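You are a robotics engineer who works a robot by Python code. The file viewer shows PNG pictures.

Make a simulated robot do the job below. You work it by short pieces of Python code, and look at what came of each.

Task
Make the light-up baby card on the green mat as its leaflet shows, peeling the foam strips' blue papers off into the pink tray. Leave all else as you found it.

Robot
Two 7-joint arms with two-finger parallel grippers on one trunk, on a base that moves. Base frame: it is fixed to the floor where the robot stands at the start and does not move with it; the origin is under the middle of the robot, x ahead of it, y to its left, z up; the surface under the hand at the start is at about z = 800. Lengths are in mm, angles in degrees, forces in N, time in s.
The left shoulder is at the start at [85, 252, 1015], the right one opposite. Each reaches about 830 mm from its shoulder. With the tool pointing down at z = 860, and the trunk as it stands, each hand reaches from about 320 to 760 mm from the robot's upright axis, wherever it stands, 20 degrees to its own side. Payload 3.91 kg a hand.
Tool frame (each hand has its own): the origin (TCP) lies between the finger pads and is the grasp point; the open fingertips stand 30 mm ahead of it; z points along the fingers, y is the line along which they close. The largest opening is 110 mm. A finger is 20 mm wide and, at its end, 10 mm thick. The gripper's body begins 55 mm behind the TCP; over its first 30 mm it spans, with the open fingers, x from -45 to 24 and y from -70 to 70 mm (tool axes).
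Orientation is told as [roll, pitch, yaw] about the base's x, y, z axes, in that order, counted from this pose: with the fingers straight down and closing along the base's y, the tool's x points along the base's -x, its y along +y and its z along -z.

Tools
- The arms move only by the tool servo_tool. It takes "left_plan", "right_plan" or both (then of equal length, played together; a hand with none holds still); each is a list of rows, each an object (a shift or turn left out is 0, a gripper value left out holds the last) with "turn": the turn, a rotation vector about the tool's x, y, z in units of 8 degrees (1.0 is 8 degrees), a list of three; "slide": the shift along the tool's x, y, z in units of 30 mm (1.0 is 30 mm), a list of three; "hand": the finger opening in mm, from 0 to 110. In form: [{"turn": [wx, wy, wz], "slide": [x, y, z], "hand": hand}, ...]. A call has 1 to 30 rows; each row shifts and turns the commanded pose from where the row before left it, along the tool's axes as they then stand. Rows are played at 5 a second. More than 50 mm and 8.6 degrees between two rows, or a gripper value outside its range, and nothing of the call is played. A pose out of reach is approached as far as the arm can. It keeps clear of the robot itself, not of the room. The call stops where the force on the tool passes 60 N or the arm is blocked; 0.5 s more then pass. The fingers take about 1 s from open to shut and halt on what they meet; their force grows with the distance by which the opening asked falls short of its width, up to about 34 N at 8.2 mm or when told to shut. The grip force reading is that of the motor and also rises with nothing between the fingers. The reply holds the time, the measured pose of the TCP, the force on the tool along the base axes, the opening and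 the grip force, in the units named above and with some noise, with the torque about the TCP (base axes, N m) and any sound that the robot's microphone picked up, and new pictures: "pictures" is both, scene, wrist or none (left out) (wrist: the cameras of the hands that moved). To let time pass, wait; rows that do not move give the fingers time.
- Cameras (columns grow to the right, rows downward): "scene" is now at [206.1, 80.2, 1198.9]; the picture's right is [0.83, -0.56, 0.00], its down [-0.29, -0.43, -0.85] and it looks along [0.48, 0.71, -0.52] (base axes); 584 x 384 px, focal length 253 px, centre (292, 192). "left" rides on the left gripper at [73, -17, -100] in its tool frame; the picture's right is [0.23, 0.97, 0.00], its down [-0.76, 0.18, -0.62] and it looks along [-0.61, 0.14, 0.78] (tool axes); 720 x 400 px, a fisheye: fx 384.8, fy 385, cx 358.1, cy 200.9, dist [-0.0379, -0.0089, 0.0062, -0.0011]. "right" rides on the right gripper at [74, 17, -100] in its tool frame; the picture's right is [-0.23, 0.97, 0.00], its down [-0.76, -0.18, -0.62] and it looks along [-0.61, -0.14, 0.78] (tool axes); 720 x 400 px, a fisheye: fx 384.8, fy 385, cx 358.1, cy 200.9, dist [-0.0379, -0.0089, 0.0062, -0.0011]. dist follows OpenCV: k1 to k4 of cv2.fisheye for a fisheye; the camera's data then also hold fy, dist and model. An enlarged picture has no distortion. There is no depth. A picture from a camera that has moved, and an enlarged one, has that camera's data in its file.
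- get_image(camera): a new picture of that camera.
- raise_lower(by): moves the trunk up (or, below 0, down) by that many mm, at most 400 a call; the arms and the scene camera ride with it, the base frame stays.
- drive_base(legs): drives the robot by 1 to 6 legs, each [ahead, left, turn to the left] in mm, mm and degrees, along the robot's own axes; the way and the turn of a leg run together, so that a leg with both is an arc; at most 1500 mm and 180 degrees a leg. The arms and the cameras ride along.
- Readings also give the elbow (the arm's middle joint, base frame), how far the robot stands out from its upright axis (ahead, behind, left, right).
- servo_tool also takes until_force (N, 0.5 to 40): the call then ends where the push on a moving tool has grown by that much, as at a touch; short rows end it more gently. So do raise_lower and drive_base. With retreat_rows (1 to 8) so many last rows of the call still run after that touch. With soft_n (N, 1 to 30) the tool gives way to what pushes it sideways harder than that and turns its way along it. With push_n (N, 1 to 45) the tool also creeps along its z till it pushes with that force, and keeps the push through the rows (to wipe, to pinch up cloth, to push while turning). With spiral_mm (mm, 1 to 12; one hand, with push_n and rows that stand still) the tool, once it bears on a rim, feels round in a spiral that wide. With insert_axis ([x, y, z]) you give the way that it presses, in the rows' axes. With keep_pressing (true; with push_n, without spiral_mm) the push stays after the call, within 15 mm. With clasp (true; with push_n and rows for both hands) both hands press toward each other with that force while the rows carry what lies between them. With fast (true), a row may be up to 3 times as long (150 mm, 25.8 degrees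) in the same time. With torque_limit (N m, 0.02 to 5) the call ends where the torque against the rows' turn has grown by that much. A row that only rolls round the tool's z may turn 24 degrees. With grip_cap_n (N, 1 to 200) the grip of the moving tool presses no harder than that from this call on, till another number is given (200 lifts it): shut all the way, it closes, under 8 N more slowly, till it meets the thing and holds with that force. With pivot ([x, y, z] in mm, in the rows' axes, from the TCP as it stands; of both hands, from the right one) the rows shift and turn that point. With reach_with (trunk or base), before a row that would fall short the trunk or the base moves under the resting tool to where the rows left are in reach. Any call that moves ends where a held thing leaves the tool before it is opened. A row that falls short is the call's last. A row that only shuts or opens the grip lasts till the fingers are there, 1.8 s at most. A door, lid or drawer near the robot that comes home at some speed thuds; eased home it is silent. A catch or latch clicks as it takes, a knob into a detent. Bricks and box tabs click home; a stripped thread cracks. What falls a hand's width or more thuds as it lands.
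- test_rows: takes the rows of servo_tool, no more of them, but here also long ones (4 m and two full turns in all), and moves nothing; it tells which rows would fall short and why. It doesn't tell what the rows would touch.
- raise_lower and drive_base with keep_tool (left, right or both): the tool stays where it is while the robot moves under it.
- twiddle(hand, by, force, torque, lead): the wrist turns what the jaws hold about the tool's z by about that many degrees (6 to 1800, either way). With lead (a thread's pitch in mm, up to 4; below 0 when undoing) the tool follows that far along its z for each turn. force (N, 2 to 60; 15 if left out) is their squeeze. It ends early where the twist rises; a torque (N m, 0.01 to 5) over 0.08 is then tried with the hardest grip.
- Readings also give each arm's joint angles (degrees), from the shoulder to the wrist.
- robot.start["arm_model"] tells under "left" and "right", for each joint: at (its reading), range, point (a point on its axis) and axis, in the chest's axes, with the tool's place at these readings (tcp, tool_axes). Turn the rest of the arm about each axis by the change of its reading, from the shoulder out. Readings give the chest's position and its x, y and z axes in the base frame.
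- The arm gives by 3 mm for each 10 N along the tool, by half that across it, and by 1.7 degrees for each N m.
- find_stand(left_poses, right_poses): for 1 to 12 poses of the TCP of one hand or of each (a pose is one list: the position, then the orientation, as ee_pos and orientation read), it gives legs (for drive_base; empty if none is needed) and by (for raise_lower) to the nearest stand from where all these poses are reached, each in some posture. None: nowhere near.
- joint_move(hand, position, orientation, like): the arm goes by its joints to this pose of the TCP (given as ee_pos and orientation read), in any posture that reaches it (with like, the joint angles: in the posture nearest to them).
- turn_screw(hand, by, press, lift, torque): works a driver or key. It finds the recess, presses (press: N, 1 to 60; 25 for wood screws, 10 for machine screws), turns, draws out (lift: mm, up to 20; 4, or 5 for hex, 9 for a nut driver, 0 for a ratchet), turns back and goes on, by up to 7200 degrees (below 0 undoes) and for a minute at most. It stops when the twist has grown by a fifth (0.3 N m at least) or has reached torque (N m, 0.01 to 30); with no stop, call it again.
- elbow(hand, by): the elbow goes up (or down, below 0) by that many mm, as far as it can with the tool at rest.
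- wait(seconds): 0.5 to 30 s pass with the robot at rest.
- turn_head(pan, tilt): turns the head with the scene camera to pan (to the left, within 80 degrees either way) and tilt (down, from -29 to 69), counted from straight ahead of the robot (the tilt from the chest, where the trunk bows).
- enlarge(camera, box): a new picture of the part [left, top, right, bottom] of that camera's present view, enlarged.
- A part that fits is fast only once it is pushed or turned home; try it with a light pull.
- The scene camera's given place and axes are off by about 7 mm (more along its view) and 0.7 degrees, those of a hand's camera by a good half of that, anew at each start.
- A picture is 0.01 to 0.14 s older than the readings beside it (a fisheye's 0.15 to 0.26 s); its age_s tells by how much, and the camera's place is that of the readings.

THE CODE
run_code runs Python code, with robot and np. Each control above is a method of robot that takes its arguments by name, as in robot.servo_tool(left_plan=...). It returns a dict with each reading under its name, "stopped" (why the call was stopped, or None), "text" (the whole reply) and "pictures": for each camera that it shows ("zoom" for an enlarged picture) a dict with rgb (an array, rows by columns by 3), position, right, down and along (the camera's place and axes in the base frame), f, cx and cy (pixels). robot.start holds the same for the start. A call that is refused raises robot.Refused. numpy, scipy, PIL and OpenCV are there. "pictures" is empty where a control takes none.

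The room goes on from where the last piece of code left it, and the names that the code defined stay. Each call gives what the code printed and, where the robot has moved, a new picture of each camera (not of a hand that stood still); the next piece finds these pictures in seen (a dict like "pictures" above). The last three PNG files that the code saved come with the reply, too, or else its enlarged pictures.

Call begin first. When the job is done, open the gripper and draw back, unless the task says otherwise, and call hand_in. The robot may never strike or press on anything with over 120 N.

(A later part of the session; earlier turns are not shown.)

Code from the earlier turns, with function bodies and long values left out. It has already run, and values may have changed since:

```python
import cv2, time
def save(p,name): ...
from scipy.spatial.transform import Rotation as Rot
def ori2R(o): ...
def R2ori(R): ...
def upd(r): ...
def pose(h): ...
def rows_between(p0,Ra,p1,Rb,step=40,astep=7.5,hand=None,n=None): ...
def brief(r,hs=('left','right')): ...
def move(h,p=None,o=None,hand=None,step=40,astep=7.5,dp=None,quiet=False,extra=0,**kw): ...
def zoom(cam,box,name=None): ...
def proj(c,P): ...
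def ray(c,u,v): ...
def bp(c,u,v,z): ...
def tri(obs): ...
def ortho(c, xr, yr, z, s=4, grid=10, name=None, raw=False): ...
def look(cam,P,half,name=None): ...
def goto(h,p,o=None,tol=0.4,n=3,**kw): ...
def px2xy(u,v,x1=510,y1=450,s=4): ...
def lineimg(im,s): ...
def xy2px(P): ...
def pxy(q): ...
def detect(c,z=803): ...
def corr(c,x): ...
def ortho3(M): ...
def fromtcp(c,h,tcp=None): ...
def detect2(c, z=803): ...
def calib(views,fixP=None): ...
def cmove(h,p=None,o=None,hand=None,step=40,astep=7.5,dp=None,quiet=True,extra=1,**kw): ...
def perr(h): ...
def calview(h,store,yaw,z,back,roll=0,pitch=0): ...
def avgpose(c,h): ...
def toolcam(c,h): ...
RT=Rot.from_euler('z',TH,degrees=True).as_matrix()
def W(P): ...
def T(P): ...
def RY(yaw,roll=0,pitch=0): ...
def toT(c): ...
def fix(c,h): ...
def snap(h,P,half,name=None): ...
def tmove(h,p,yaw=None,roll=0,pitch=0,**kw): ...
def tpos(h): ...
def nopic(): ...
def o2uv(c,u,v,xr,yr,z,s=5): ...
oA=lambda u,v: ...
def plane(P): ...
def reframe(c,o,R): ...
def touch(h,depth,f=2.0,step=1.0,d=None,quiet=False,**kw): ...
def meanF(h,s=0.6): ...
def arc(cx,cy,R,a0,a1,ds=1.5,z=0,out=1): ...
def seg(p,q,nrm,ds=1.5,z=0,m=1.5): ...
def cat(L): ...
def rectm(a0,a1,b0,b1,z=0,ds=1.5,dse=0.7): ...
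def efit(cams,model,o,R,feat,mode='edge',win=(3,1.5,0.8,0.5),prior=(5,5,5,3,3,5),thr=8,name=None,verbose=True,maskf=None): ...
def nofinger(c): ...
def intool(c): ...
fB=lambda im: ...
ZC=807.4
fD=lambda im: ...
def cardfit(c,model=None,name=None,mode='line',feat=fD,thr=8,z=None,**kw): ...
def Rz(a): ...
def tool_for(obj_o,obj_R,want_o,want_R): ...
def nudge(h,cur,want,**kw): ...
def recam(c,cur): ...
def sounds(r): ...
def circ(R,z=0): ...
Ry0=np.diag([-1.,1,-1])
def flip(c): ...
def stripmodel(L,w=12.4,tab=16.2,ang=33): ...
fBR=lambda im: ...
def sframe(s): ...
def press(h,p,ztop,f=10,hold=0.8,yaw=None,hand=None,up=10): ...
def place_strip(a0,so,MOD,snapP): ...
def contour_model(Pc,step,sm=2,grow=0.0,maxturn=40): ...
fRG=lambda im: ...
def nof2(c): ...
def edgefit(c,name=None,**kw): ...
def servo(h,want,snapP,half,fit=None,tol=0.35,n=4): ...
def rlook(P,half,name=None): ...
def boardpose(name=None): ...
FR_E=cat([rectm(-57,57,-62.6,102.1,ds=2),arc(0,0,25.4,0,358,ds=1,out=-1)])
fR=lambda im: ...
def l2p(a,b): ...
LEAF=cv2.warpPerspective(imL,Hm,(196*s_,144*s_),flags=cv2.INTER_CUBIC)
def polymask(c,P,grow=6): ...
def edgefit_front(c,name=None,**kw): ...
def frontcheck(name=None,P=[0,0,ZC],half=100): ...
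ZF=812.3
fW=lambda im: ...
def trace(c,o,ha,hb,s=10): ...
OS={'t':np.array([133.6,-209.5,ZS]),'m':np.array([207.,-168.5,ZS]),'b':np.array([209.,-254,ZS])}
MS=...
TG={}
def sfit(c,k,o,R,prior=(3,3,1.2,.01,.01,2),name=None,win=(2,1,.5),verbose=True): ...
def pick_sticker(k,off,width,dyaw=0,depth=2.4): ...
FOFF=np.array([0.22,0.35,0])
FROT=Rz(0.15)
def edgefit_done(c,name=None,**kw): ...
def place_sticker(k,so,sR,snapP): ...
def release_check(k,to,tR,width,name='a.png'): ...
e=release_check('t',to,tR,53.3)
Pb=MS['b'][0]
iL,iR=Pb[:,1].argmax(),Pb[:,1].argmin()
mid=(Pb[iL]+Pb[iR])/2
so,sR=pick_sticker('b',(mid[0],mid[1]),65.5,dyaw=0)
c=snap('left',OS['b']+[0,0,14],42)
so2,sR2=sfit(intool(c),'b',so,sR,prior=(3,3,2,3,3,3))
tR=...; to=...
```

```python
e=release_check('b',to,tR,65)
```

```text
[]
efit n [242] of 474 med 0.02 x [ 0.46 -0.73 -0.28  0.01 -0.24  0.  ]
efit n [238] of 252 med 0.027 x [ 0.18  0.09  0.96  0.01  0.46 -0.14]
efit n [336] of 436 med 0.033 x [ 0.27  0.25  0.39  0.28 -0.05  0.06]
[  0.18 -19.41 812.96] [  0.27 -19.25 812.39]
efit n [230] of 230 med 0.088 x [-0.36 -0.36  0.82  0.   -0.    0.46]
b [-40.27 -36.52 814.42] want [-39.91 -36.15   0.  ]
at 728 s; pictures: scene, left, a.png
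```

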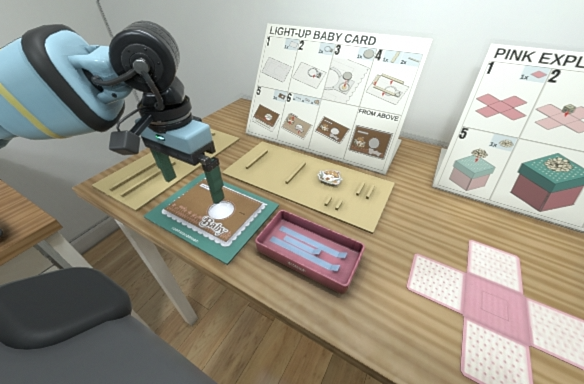

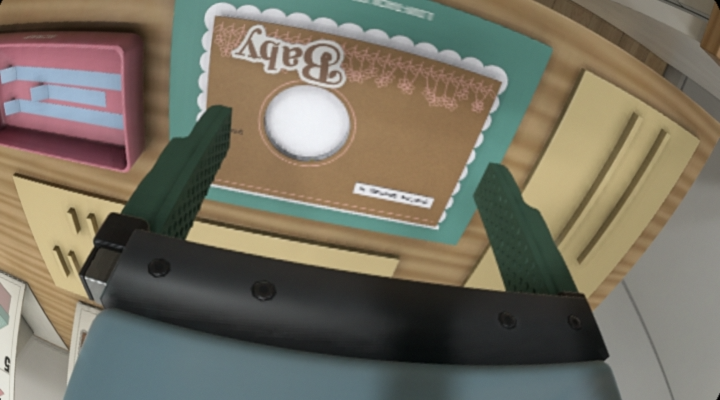

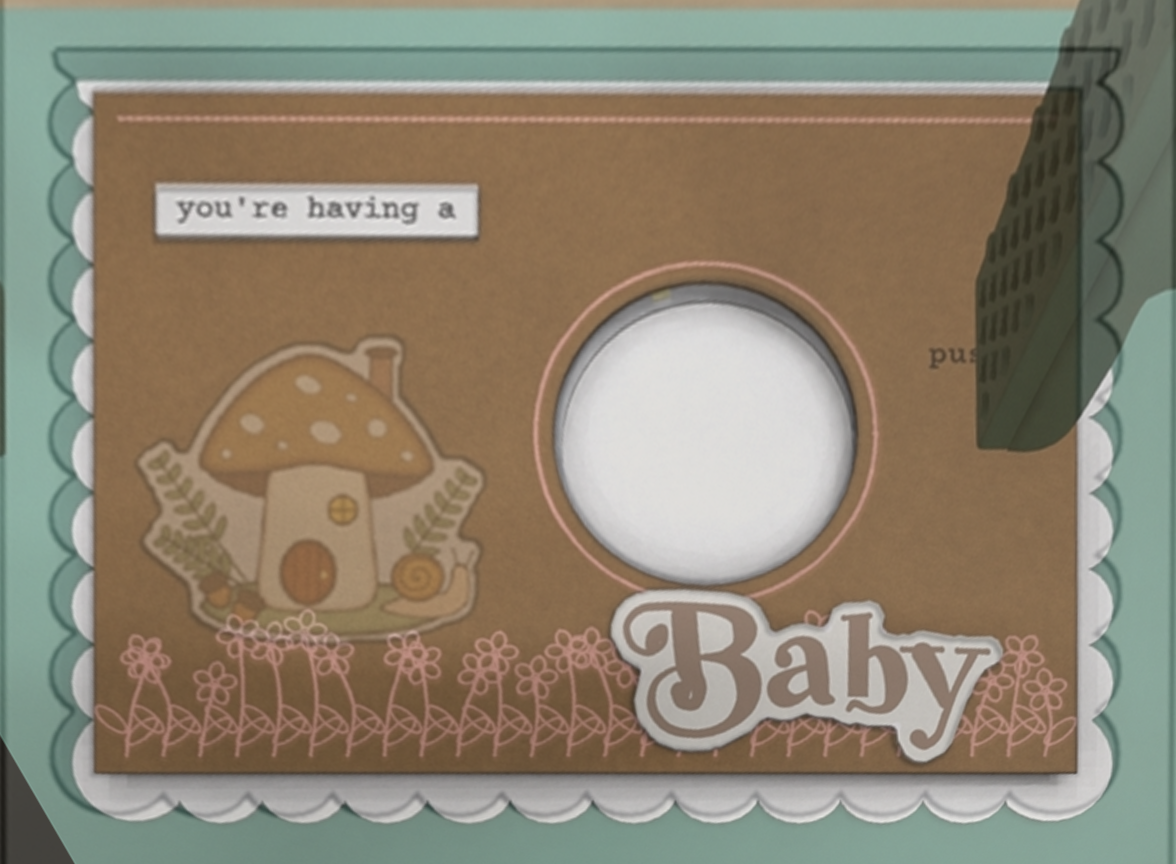

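```python
press('left',[-40.5,-20],ZF+1.3,f=9,yaw=90,hand=0,up=14)
press('left',[-40.5,-47],ZF+1.3,f=9)
tmove('left',[40,-60,890],60)
so,sR=pick_sticker('m',(-0.5,0),58,dyaw=0,depth=2.2)
```

```text
press [-40.5, -20] touch [-41.1 -19.8 842.9] -> [-41.2 -19.8 842.6] [-1.03, 0.59, 7.05] []
press [-40.5, -47] touch [-41.3 -46.7 843.8] -> [-41.2 -46.8 843.4] [-0.67, 0.27, 9.24] []
efit n [205] of 244 med 0.079 x [-0.43  0.02  0.59 -0.   -0.   -0.02]
hover [-0.61  0.62 36.99]
touch left [ 206.3 -168.1  843.7] F [0.7, -0.4, 0.1] T [0.03, 0.0, 0.02] gap 71.9 stop None []
efit n [205] of 244 med 0.07 x [-0.41  1.02 -1.34 -0.   -0.   -0.05]
down [ 0.1  -1.17 28.63]
t=755.6 stop=None
 left p=[646.6, 205.9, 841.2] o=[-0.1, 0.0, 8.7] F=[0.2, 0.5, 0.0] T=[0.01, -0.02, -0.01] gap=57.5 gf=4.3
  | left joints allow a turn about the tool's z of: [20.0, -320.0]
t=756.9 stop=None
 left p=[646.3, 206.6, 846.0] o=[-0.1, 0.0, 8.7] F=[-0.3, 0.6, 0.0] T=[0.0, -0.01, 0.01] gap=57.5 gf=4.5
  | left joints allow a turn about the tool's z of: [20.0, -320.0]
efit n [214] of 244 med 0.057 x [-0.39  0.39  0.7  -0.11 -1.03 -0.43]
in hand [-0.11  0.39 27.1 ]
at 757 s; pictures: scene, left, a.png
```

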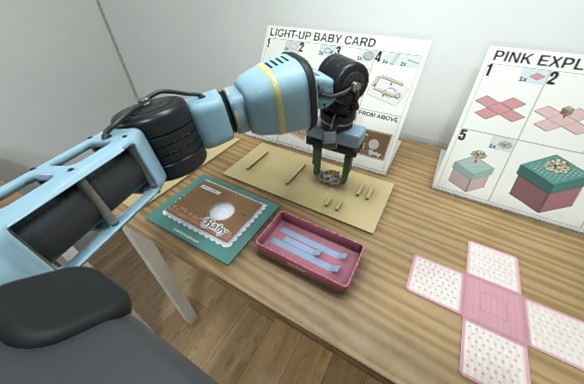

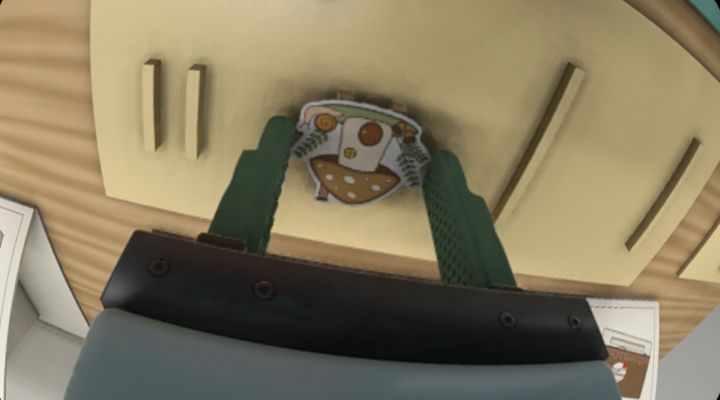

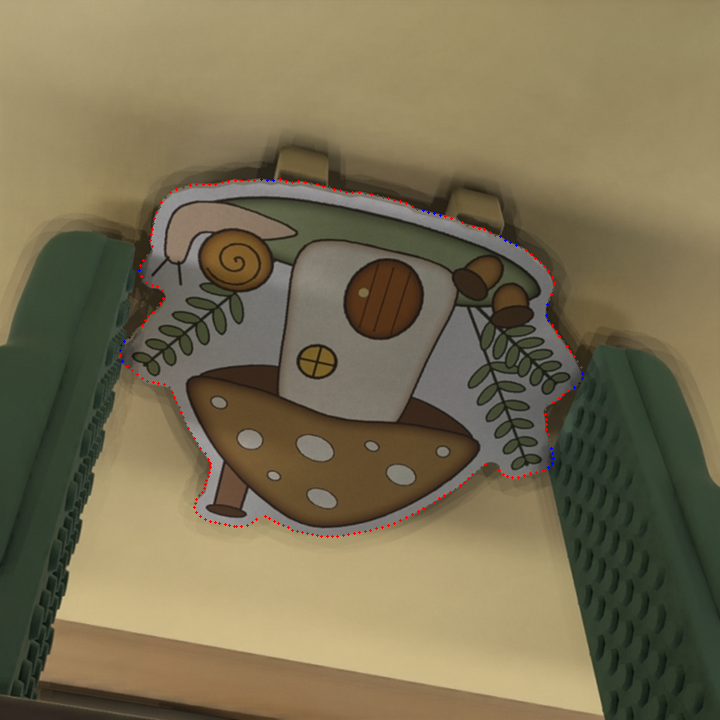

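```python
yawh=np.degrees(Rot.from_matrix(Ry0.T@sR).as_rotvec())[2]
to,tR,cur=place_sticker('m',so+[-0.2,0,0],Ry0@Rz(yawh),[-10,20,ZC])
if np.hypot(*(cur[0]+cur[1]@so-to)[:2])<1.1:
    e=release_check('m',to,tR,58,'c.png')
```

```text
err [ 0.14  0.49 -3.6 ] [-0.3  -0.32  0.05]
 err [ 0.54 -0.31 -0.74] [ 0.14 -0.07  0.04]
 err [ 0.44 -0.13  0.26] [ 0.12 -0.05  0.06]
 err [-0.36 -0.65  0.25] [ 0.09 -0.06  0.05]
 err [ 0.21  0.85 -0.72] [-0.1   0.36  0.05]
touch left [-11.9  46.  842.7] F [0.1, 0.0, 0.8] T [0.02, 0.01, -0.02] gap 57.5 stop stopped in row 8 (left hand): the force on the tool changed by as much as was asked; the commanded pose now lies on the row's line, as far along as the tool got []
efit n [211] of 474 med 0.022 x [ 0.61 -0.32  0.3  -0.02 -0.23  0.12]
sticker [-11.34  47.22 815.54] want [-11.7   47.03   0.  ] [ 0.09 -0.35 -0.06]
[]
efit n [288] of 474 med 0.023 x [ 0.76 -0.09 -0.11 -0.03 -0.34  0.08]
efit n [235] of 252 med 0.027 x [0.22 0.02 1.05 0.01 0.47 0.13]
efit n [335] of 436 med 0.032 x [ 0.33  0.18  0.43  0.21 -0.06  0.26]
[  0.22 -19.48 813.05] [  0.33 -19.32 812.43]
efit n [244] of 244 med 0.051 x [-0.42 -0.39  1.62 -0.   -0.    0.08]
m [-12.12  46.63 815.22] want [-11.7   47.03   0.  ]
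at 773 s; pictures: scene, left, a.png, b.png, c.png
```

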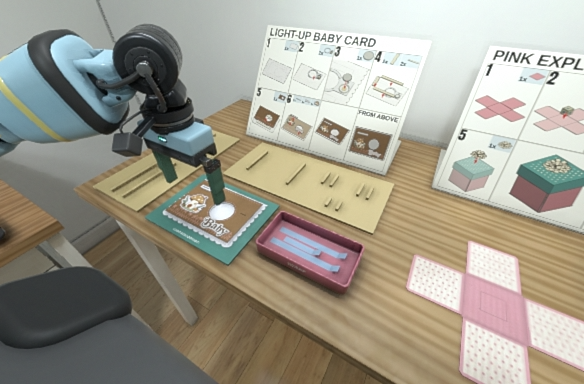

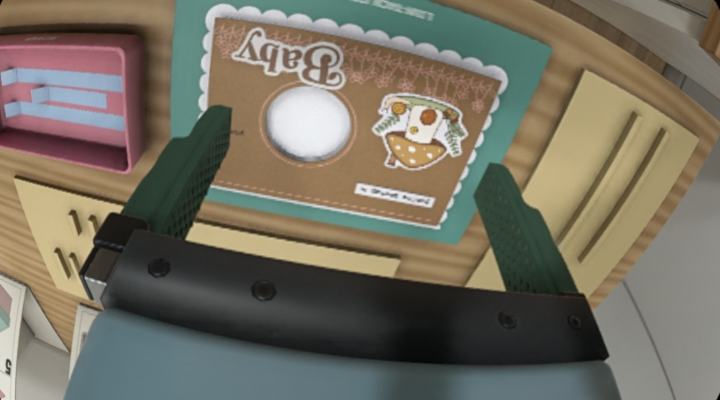

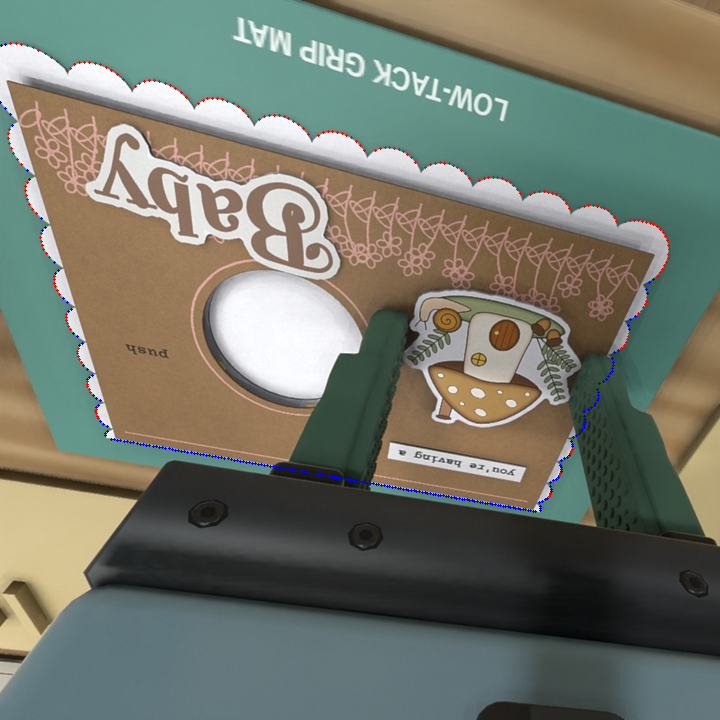

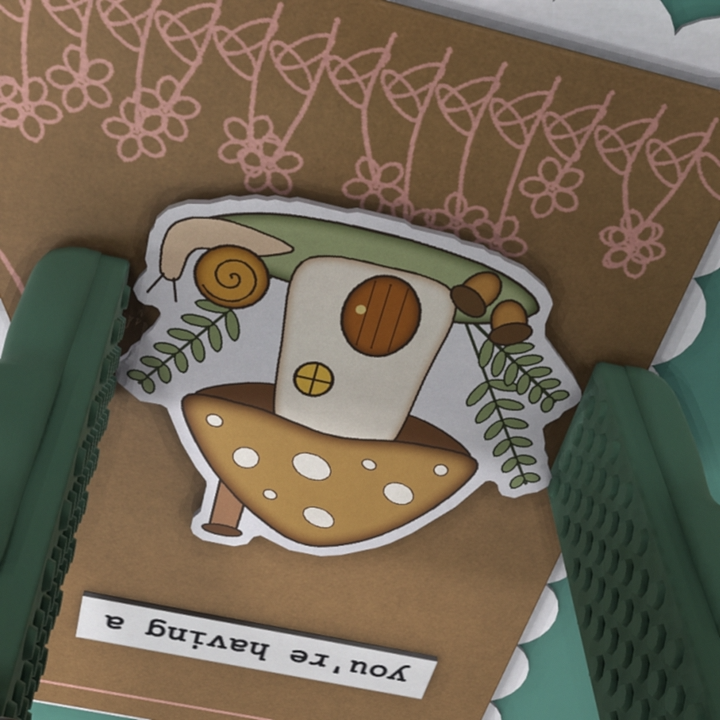

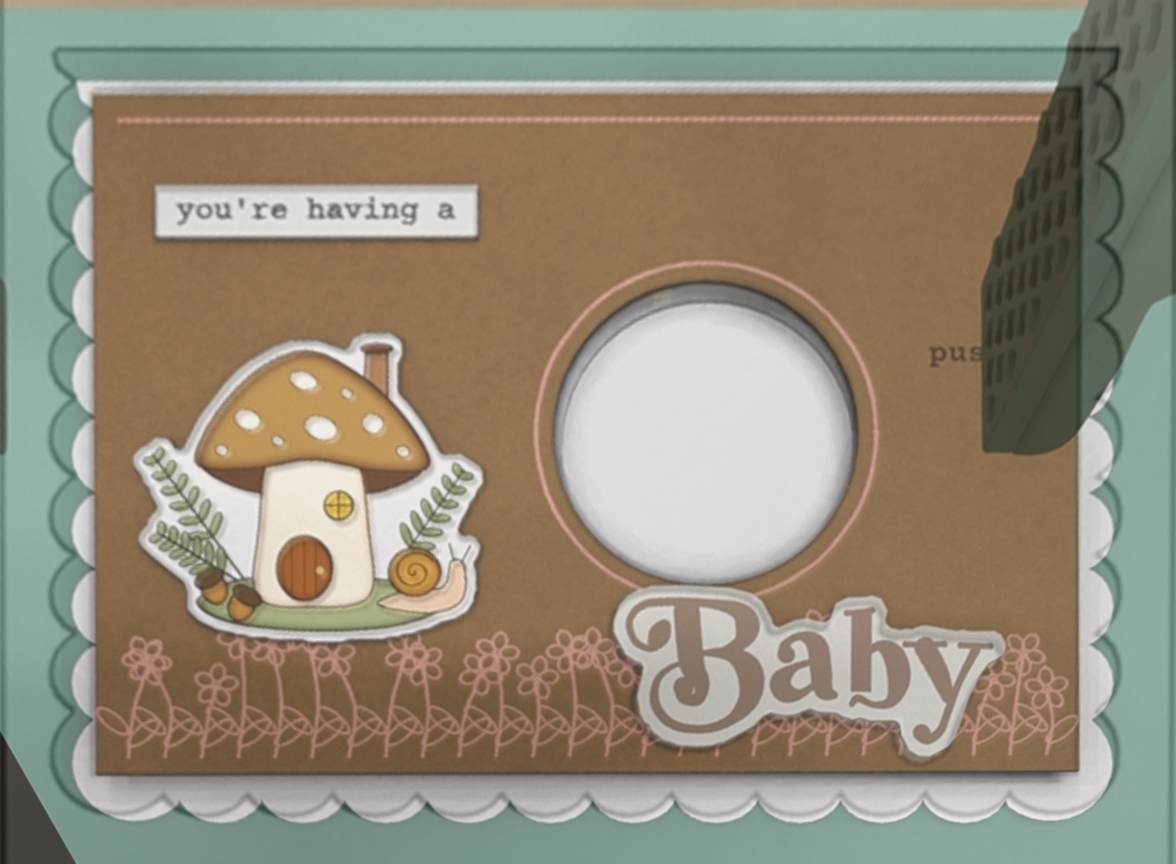

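```python
press('left',[-12,50],ZF+1.5,f=10,yaw=90,hand=0,up=14)
press('left',[-26,47],ZF+1.5,f=9)
def allpose(name=None):
    tmove('left',[-25,5,905],0,hand=110,extra=4,grip_cap_n=200)
    c=snap('left',[0,0,ZC],100); cur=edgefit_done(c,verbose=False); c=recam(c,cur)
    o,R=efit(c,FR_E,[0,-19.5,812.4],np.eye(3),lambda im:-im[...,2],prior=(2,2,1,.05,.05,1),maskf=nofinger,thr=15,win=(1.5,1,.5),verbose=False)
    print('front',np.round(o,2),np.round(np.degrees(np.arctan2(R[1,0],R[0,0])),2))
    for k in 'tbm':
        o,R=sfit(c,k,[*TG[k][0][:2],813.9],TG[k][1],prior=(3,3,.0005,.0005,.0005,2),verbose=False,win=(2.5,1.5,.8,.5))
        print(k,np.round(o,2),'off',np.round(o[:2]-(FROT@TG[k][0]+FOFF)[:2],2),np.round(np.degrees(np.arctan2(R[1,0],R[0,0])),2))
    if name: ortho(c,(-72,72),(-98,98),ZF+1,s=5,name=name,grid=0)
allpose()
def rub(p,d,ztop):
    tmove('left',[p[0],p[1],ztop+44],90,hand=0,extra=4)
    tmove('left',[p[0],p[1],ztop+32.5],step=5,extra=0)
    r=touch('left',7,1.5,0.4,quiet=True)
    r=cmove('left',dp=[0,0,-1.1],extra=3); F0=r.get('left_mean force')
    r=cmove('left',dp=RT@np.array([d[0],d[1],0]),step=0.5,extra=3); print('rub',p,F0,r.get('left_mean force'),sounds(r))
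    cmove('left',dp=[0,0,14],step=4,extra=0)
rub([-40,-33],[-1.2,1.6],813.7)
rub([-12,47],[-1.6,-1.2],813.7)
rub([36.2,45],[0,2.0],813.7)
allpose('a.png')
```

```text
press [-12, 50] touch [-12.3  50.1 843.5] -> [-12.3  50.1 843. ] [-0.86, 1.01, 10.42] []
press [-26, 47] touch [-27.7  47.  843.6] -> [-26.6  47.5 843.2] [-1.04, 0.93, 8.51] []
front [  0.31 -19.3  812.44] 0.23
t [ 36.92  44.97 813.9 ] off [ 0.71 -0.57] -0.03
b [-39.35 -37.01 813.9 ] off [ 0.56 -0.85] 1.35
m [-11.55  47.05 813.9 ] off [0.15 0.02] 0.29
rub [-40, -33] [-0.1, -0.02, 2.54] [1.92, -1.98, 2.6] []
rub [-12, 47] [0.02, 0.81, 1.97] [1.35, 0.87, 2.43] []
rub [36.2, 45] [-1.12, -0.5, 2.01] [-0.26, -1.69, 2.29] []
front [  0.33 -19.33 812.42] 0.28
t [ 36.86  44.98 813.9 ] off [ 0.66 -0.57] 0.0
b [-39.32 -37.07 813.9 ] off [ 0.58 -0.91] 1.4
m [-11.58  47.02 813.9 ] off [ 0.12 -0.01] 0.35
at 824 s; pictures: scene, left, a.png
```

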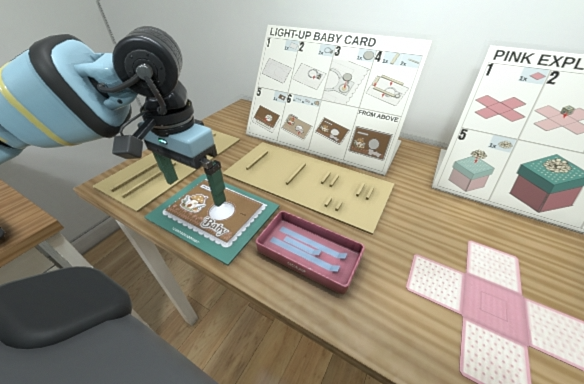

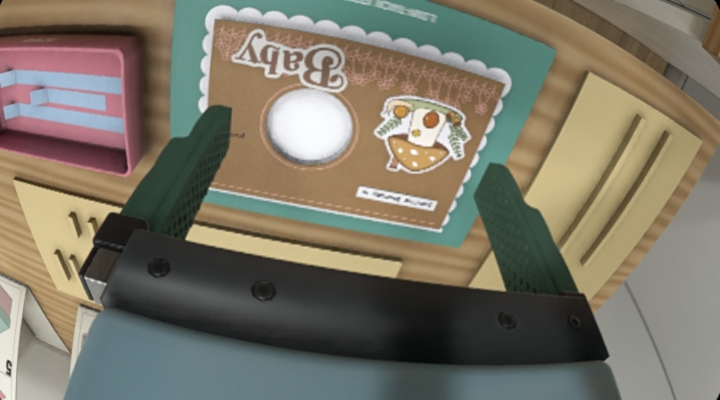

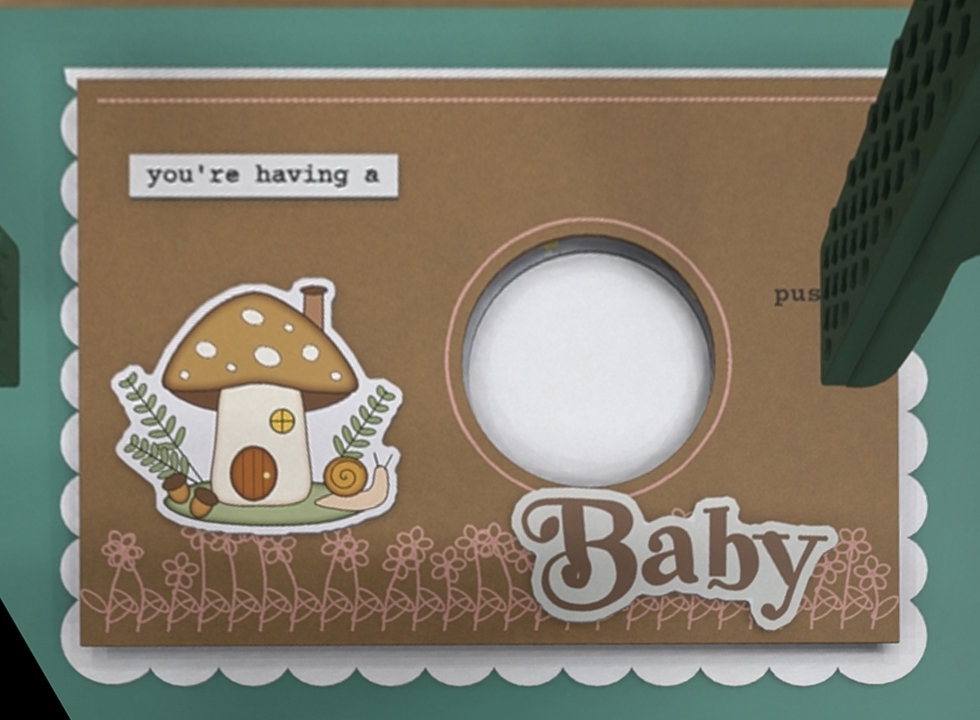

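```python
tmove('left',[13.5,-63.5,858],0,hand=0,extra=4)
tmove('left',[13.5,-63.5,845],step=5,extra=0)
r=touch('left',7,1.5,0.4)
r=cmove('left',dp=[0,0,-2.0],step=1,extra=4); print(r.get('left_mean force'),sounds(r),tpos('left'))
snap('left',[0,-25,ZF],50,'a.png')
cmove('left',dp=[0,0,14],step=4,extra=3)
snap('left',[0,-25,ZF],50,'b.png');
```

```text
touch left [ 13.9 -63.5 842.7] F [0.9, -1.3, 0.6] T [-0.01, -0.01, -0.01] gap 0.0 stop stopped in row 4 (left hand): the force on the tool changed by as much as was asked; the commanded pose now lies on the row's line, as far along as the tool got []
[-0.42, -0.17, 3.89] [] [ 13.6 -63.8 842.3]
at 830 s; pictures: scene, left, a.png, b.png
```

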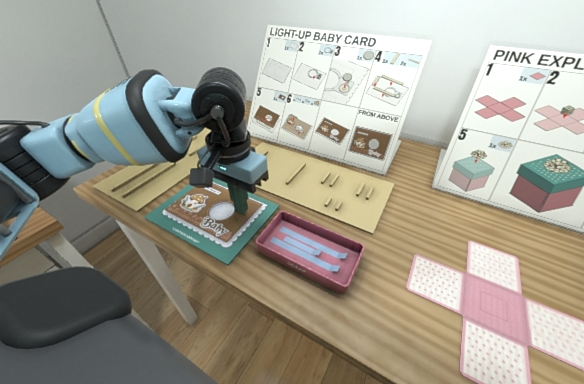

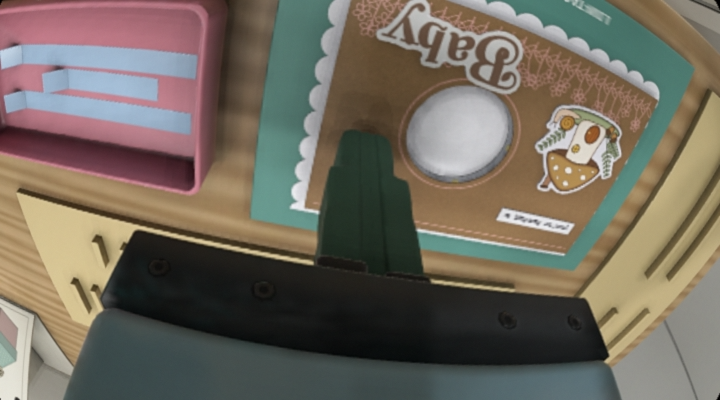

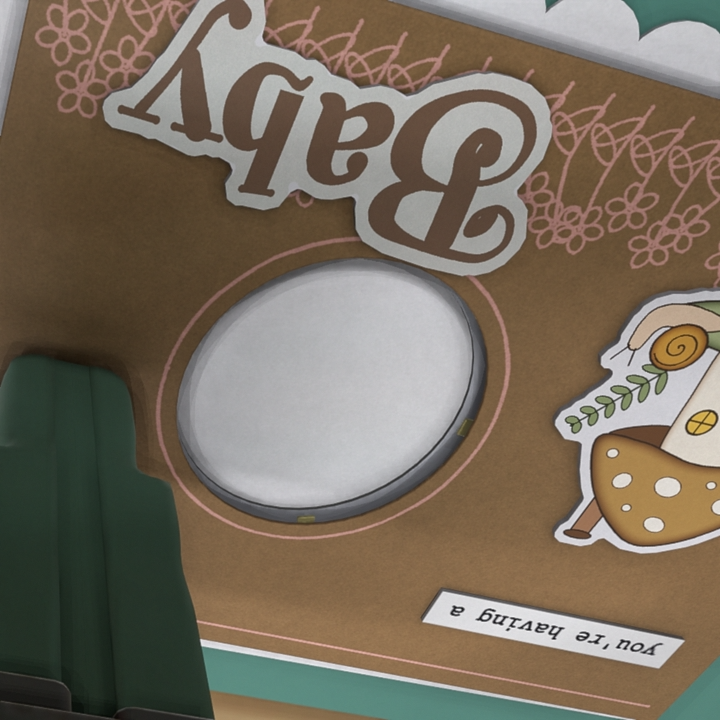

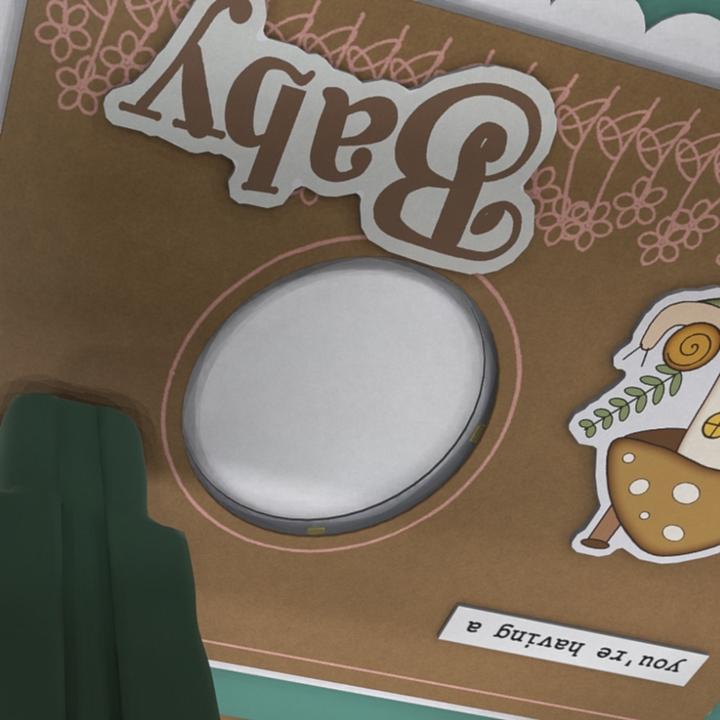

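```python
allpose('a.png')
tmove('left',[-60,90,1000],0,hand=110,extra=3,quiet=False)
r=upd(robot.turn_head(pan=28,tilt=40))
zoom('scene',[130,130,430,330],'b.png');
```

```text
front [  0.25 -19.24 812.38] 0.04
t [ 37.04  45.54 813.9 ] off [ 0.84 -0.01] -0.27
b [-39.48 -36.81 813.9 ] off [ 0.43 -0.66] 1.12
m [-11.37  47.15 813.9 ] off [0.33 0.12] 0.1
t=833.7 stop=None
 left p=[343.3, 422.9, 1000.1] o=[0.0, -0.1, 8.3] F=[-0.6, 0.0, 0.9] T=[0.0, -0.02, 0.02] gap=109.4 gf=0.0
  | left joints allow a turn about the tool's z of: [20.0, -320.0]
at 835 s; pictures: scene, left, a.png, b.png
```

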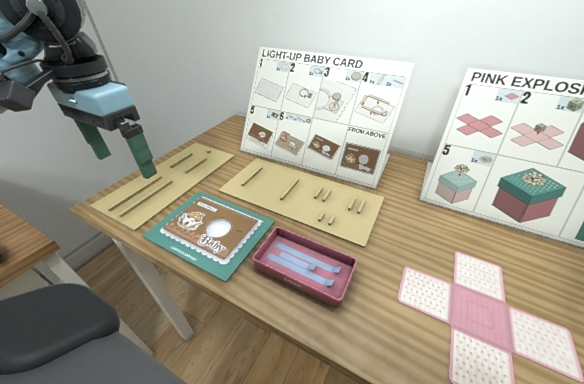

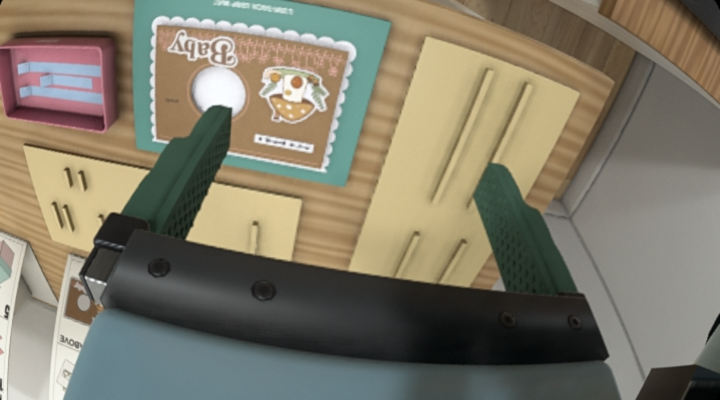

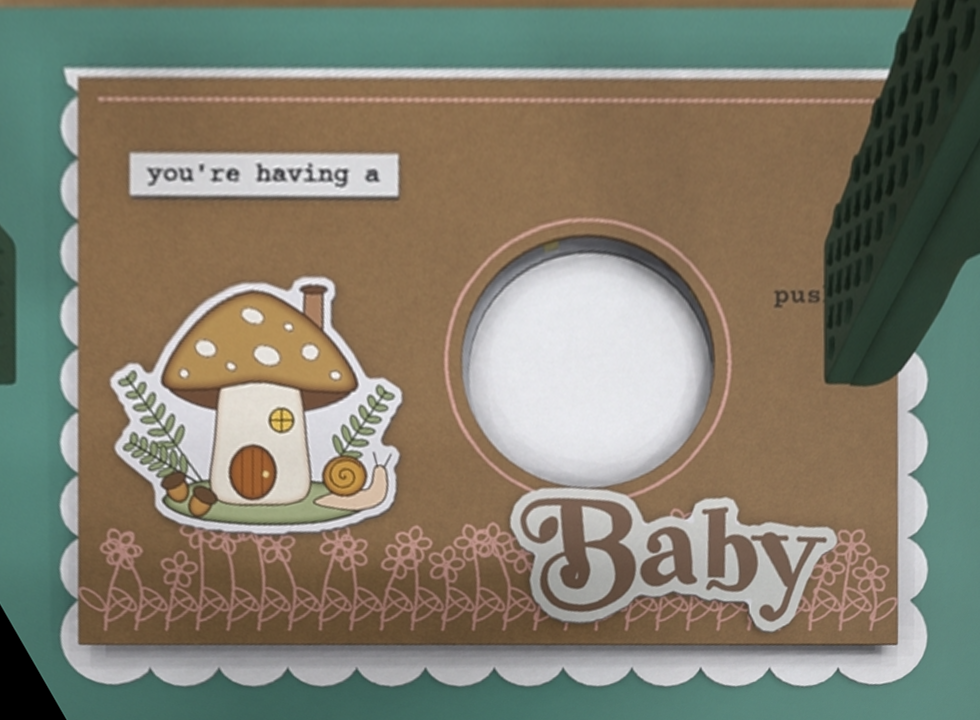

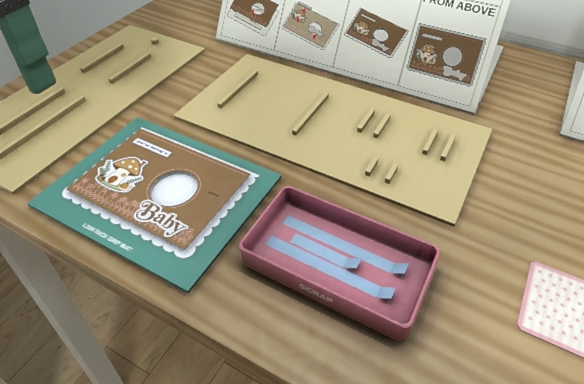

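Request:
hand_in()

```text
Handed in.
```

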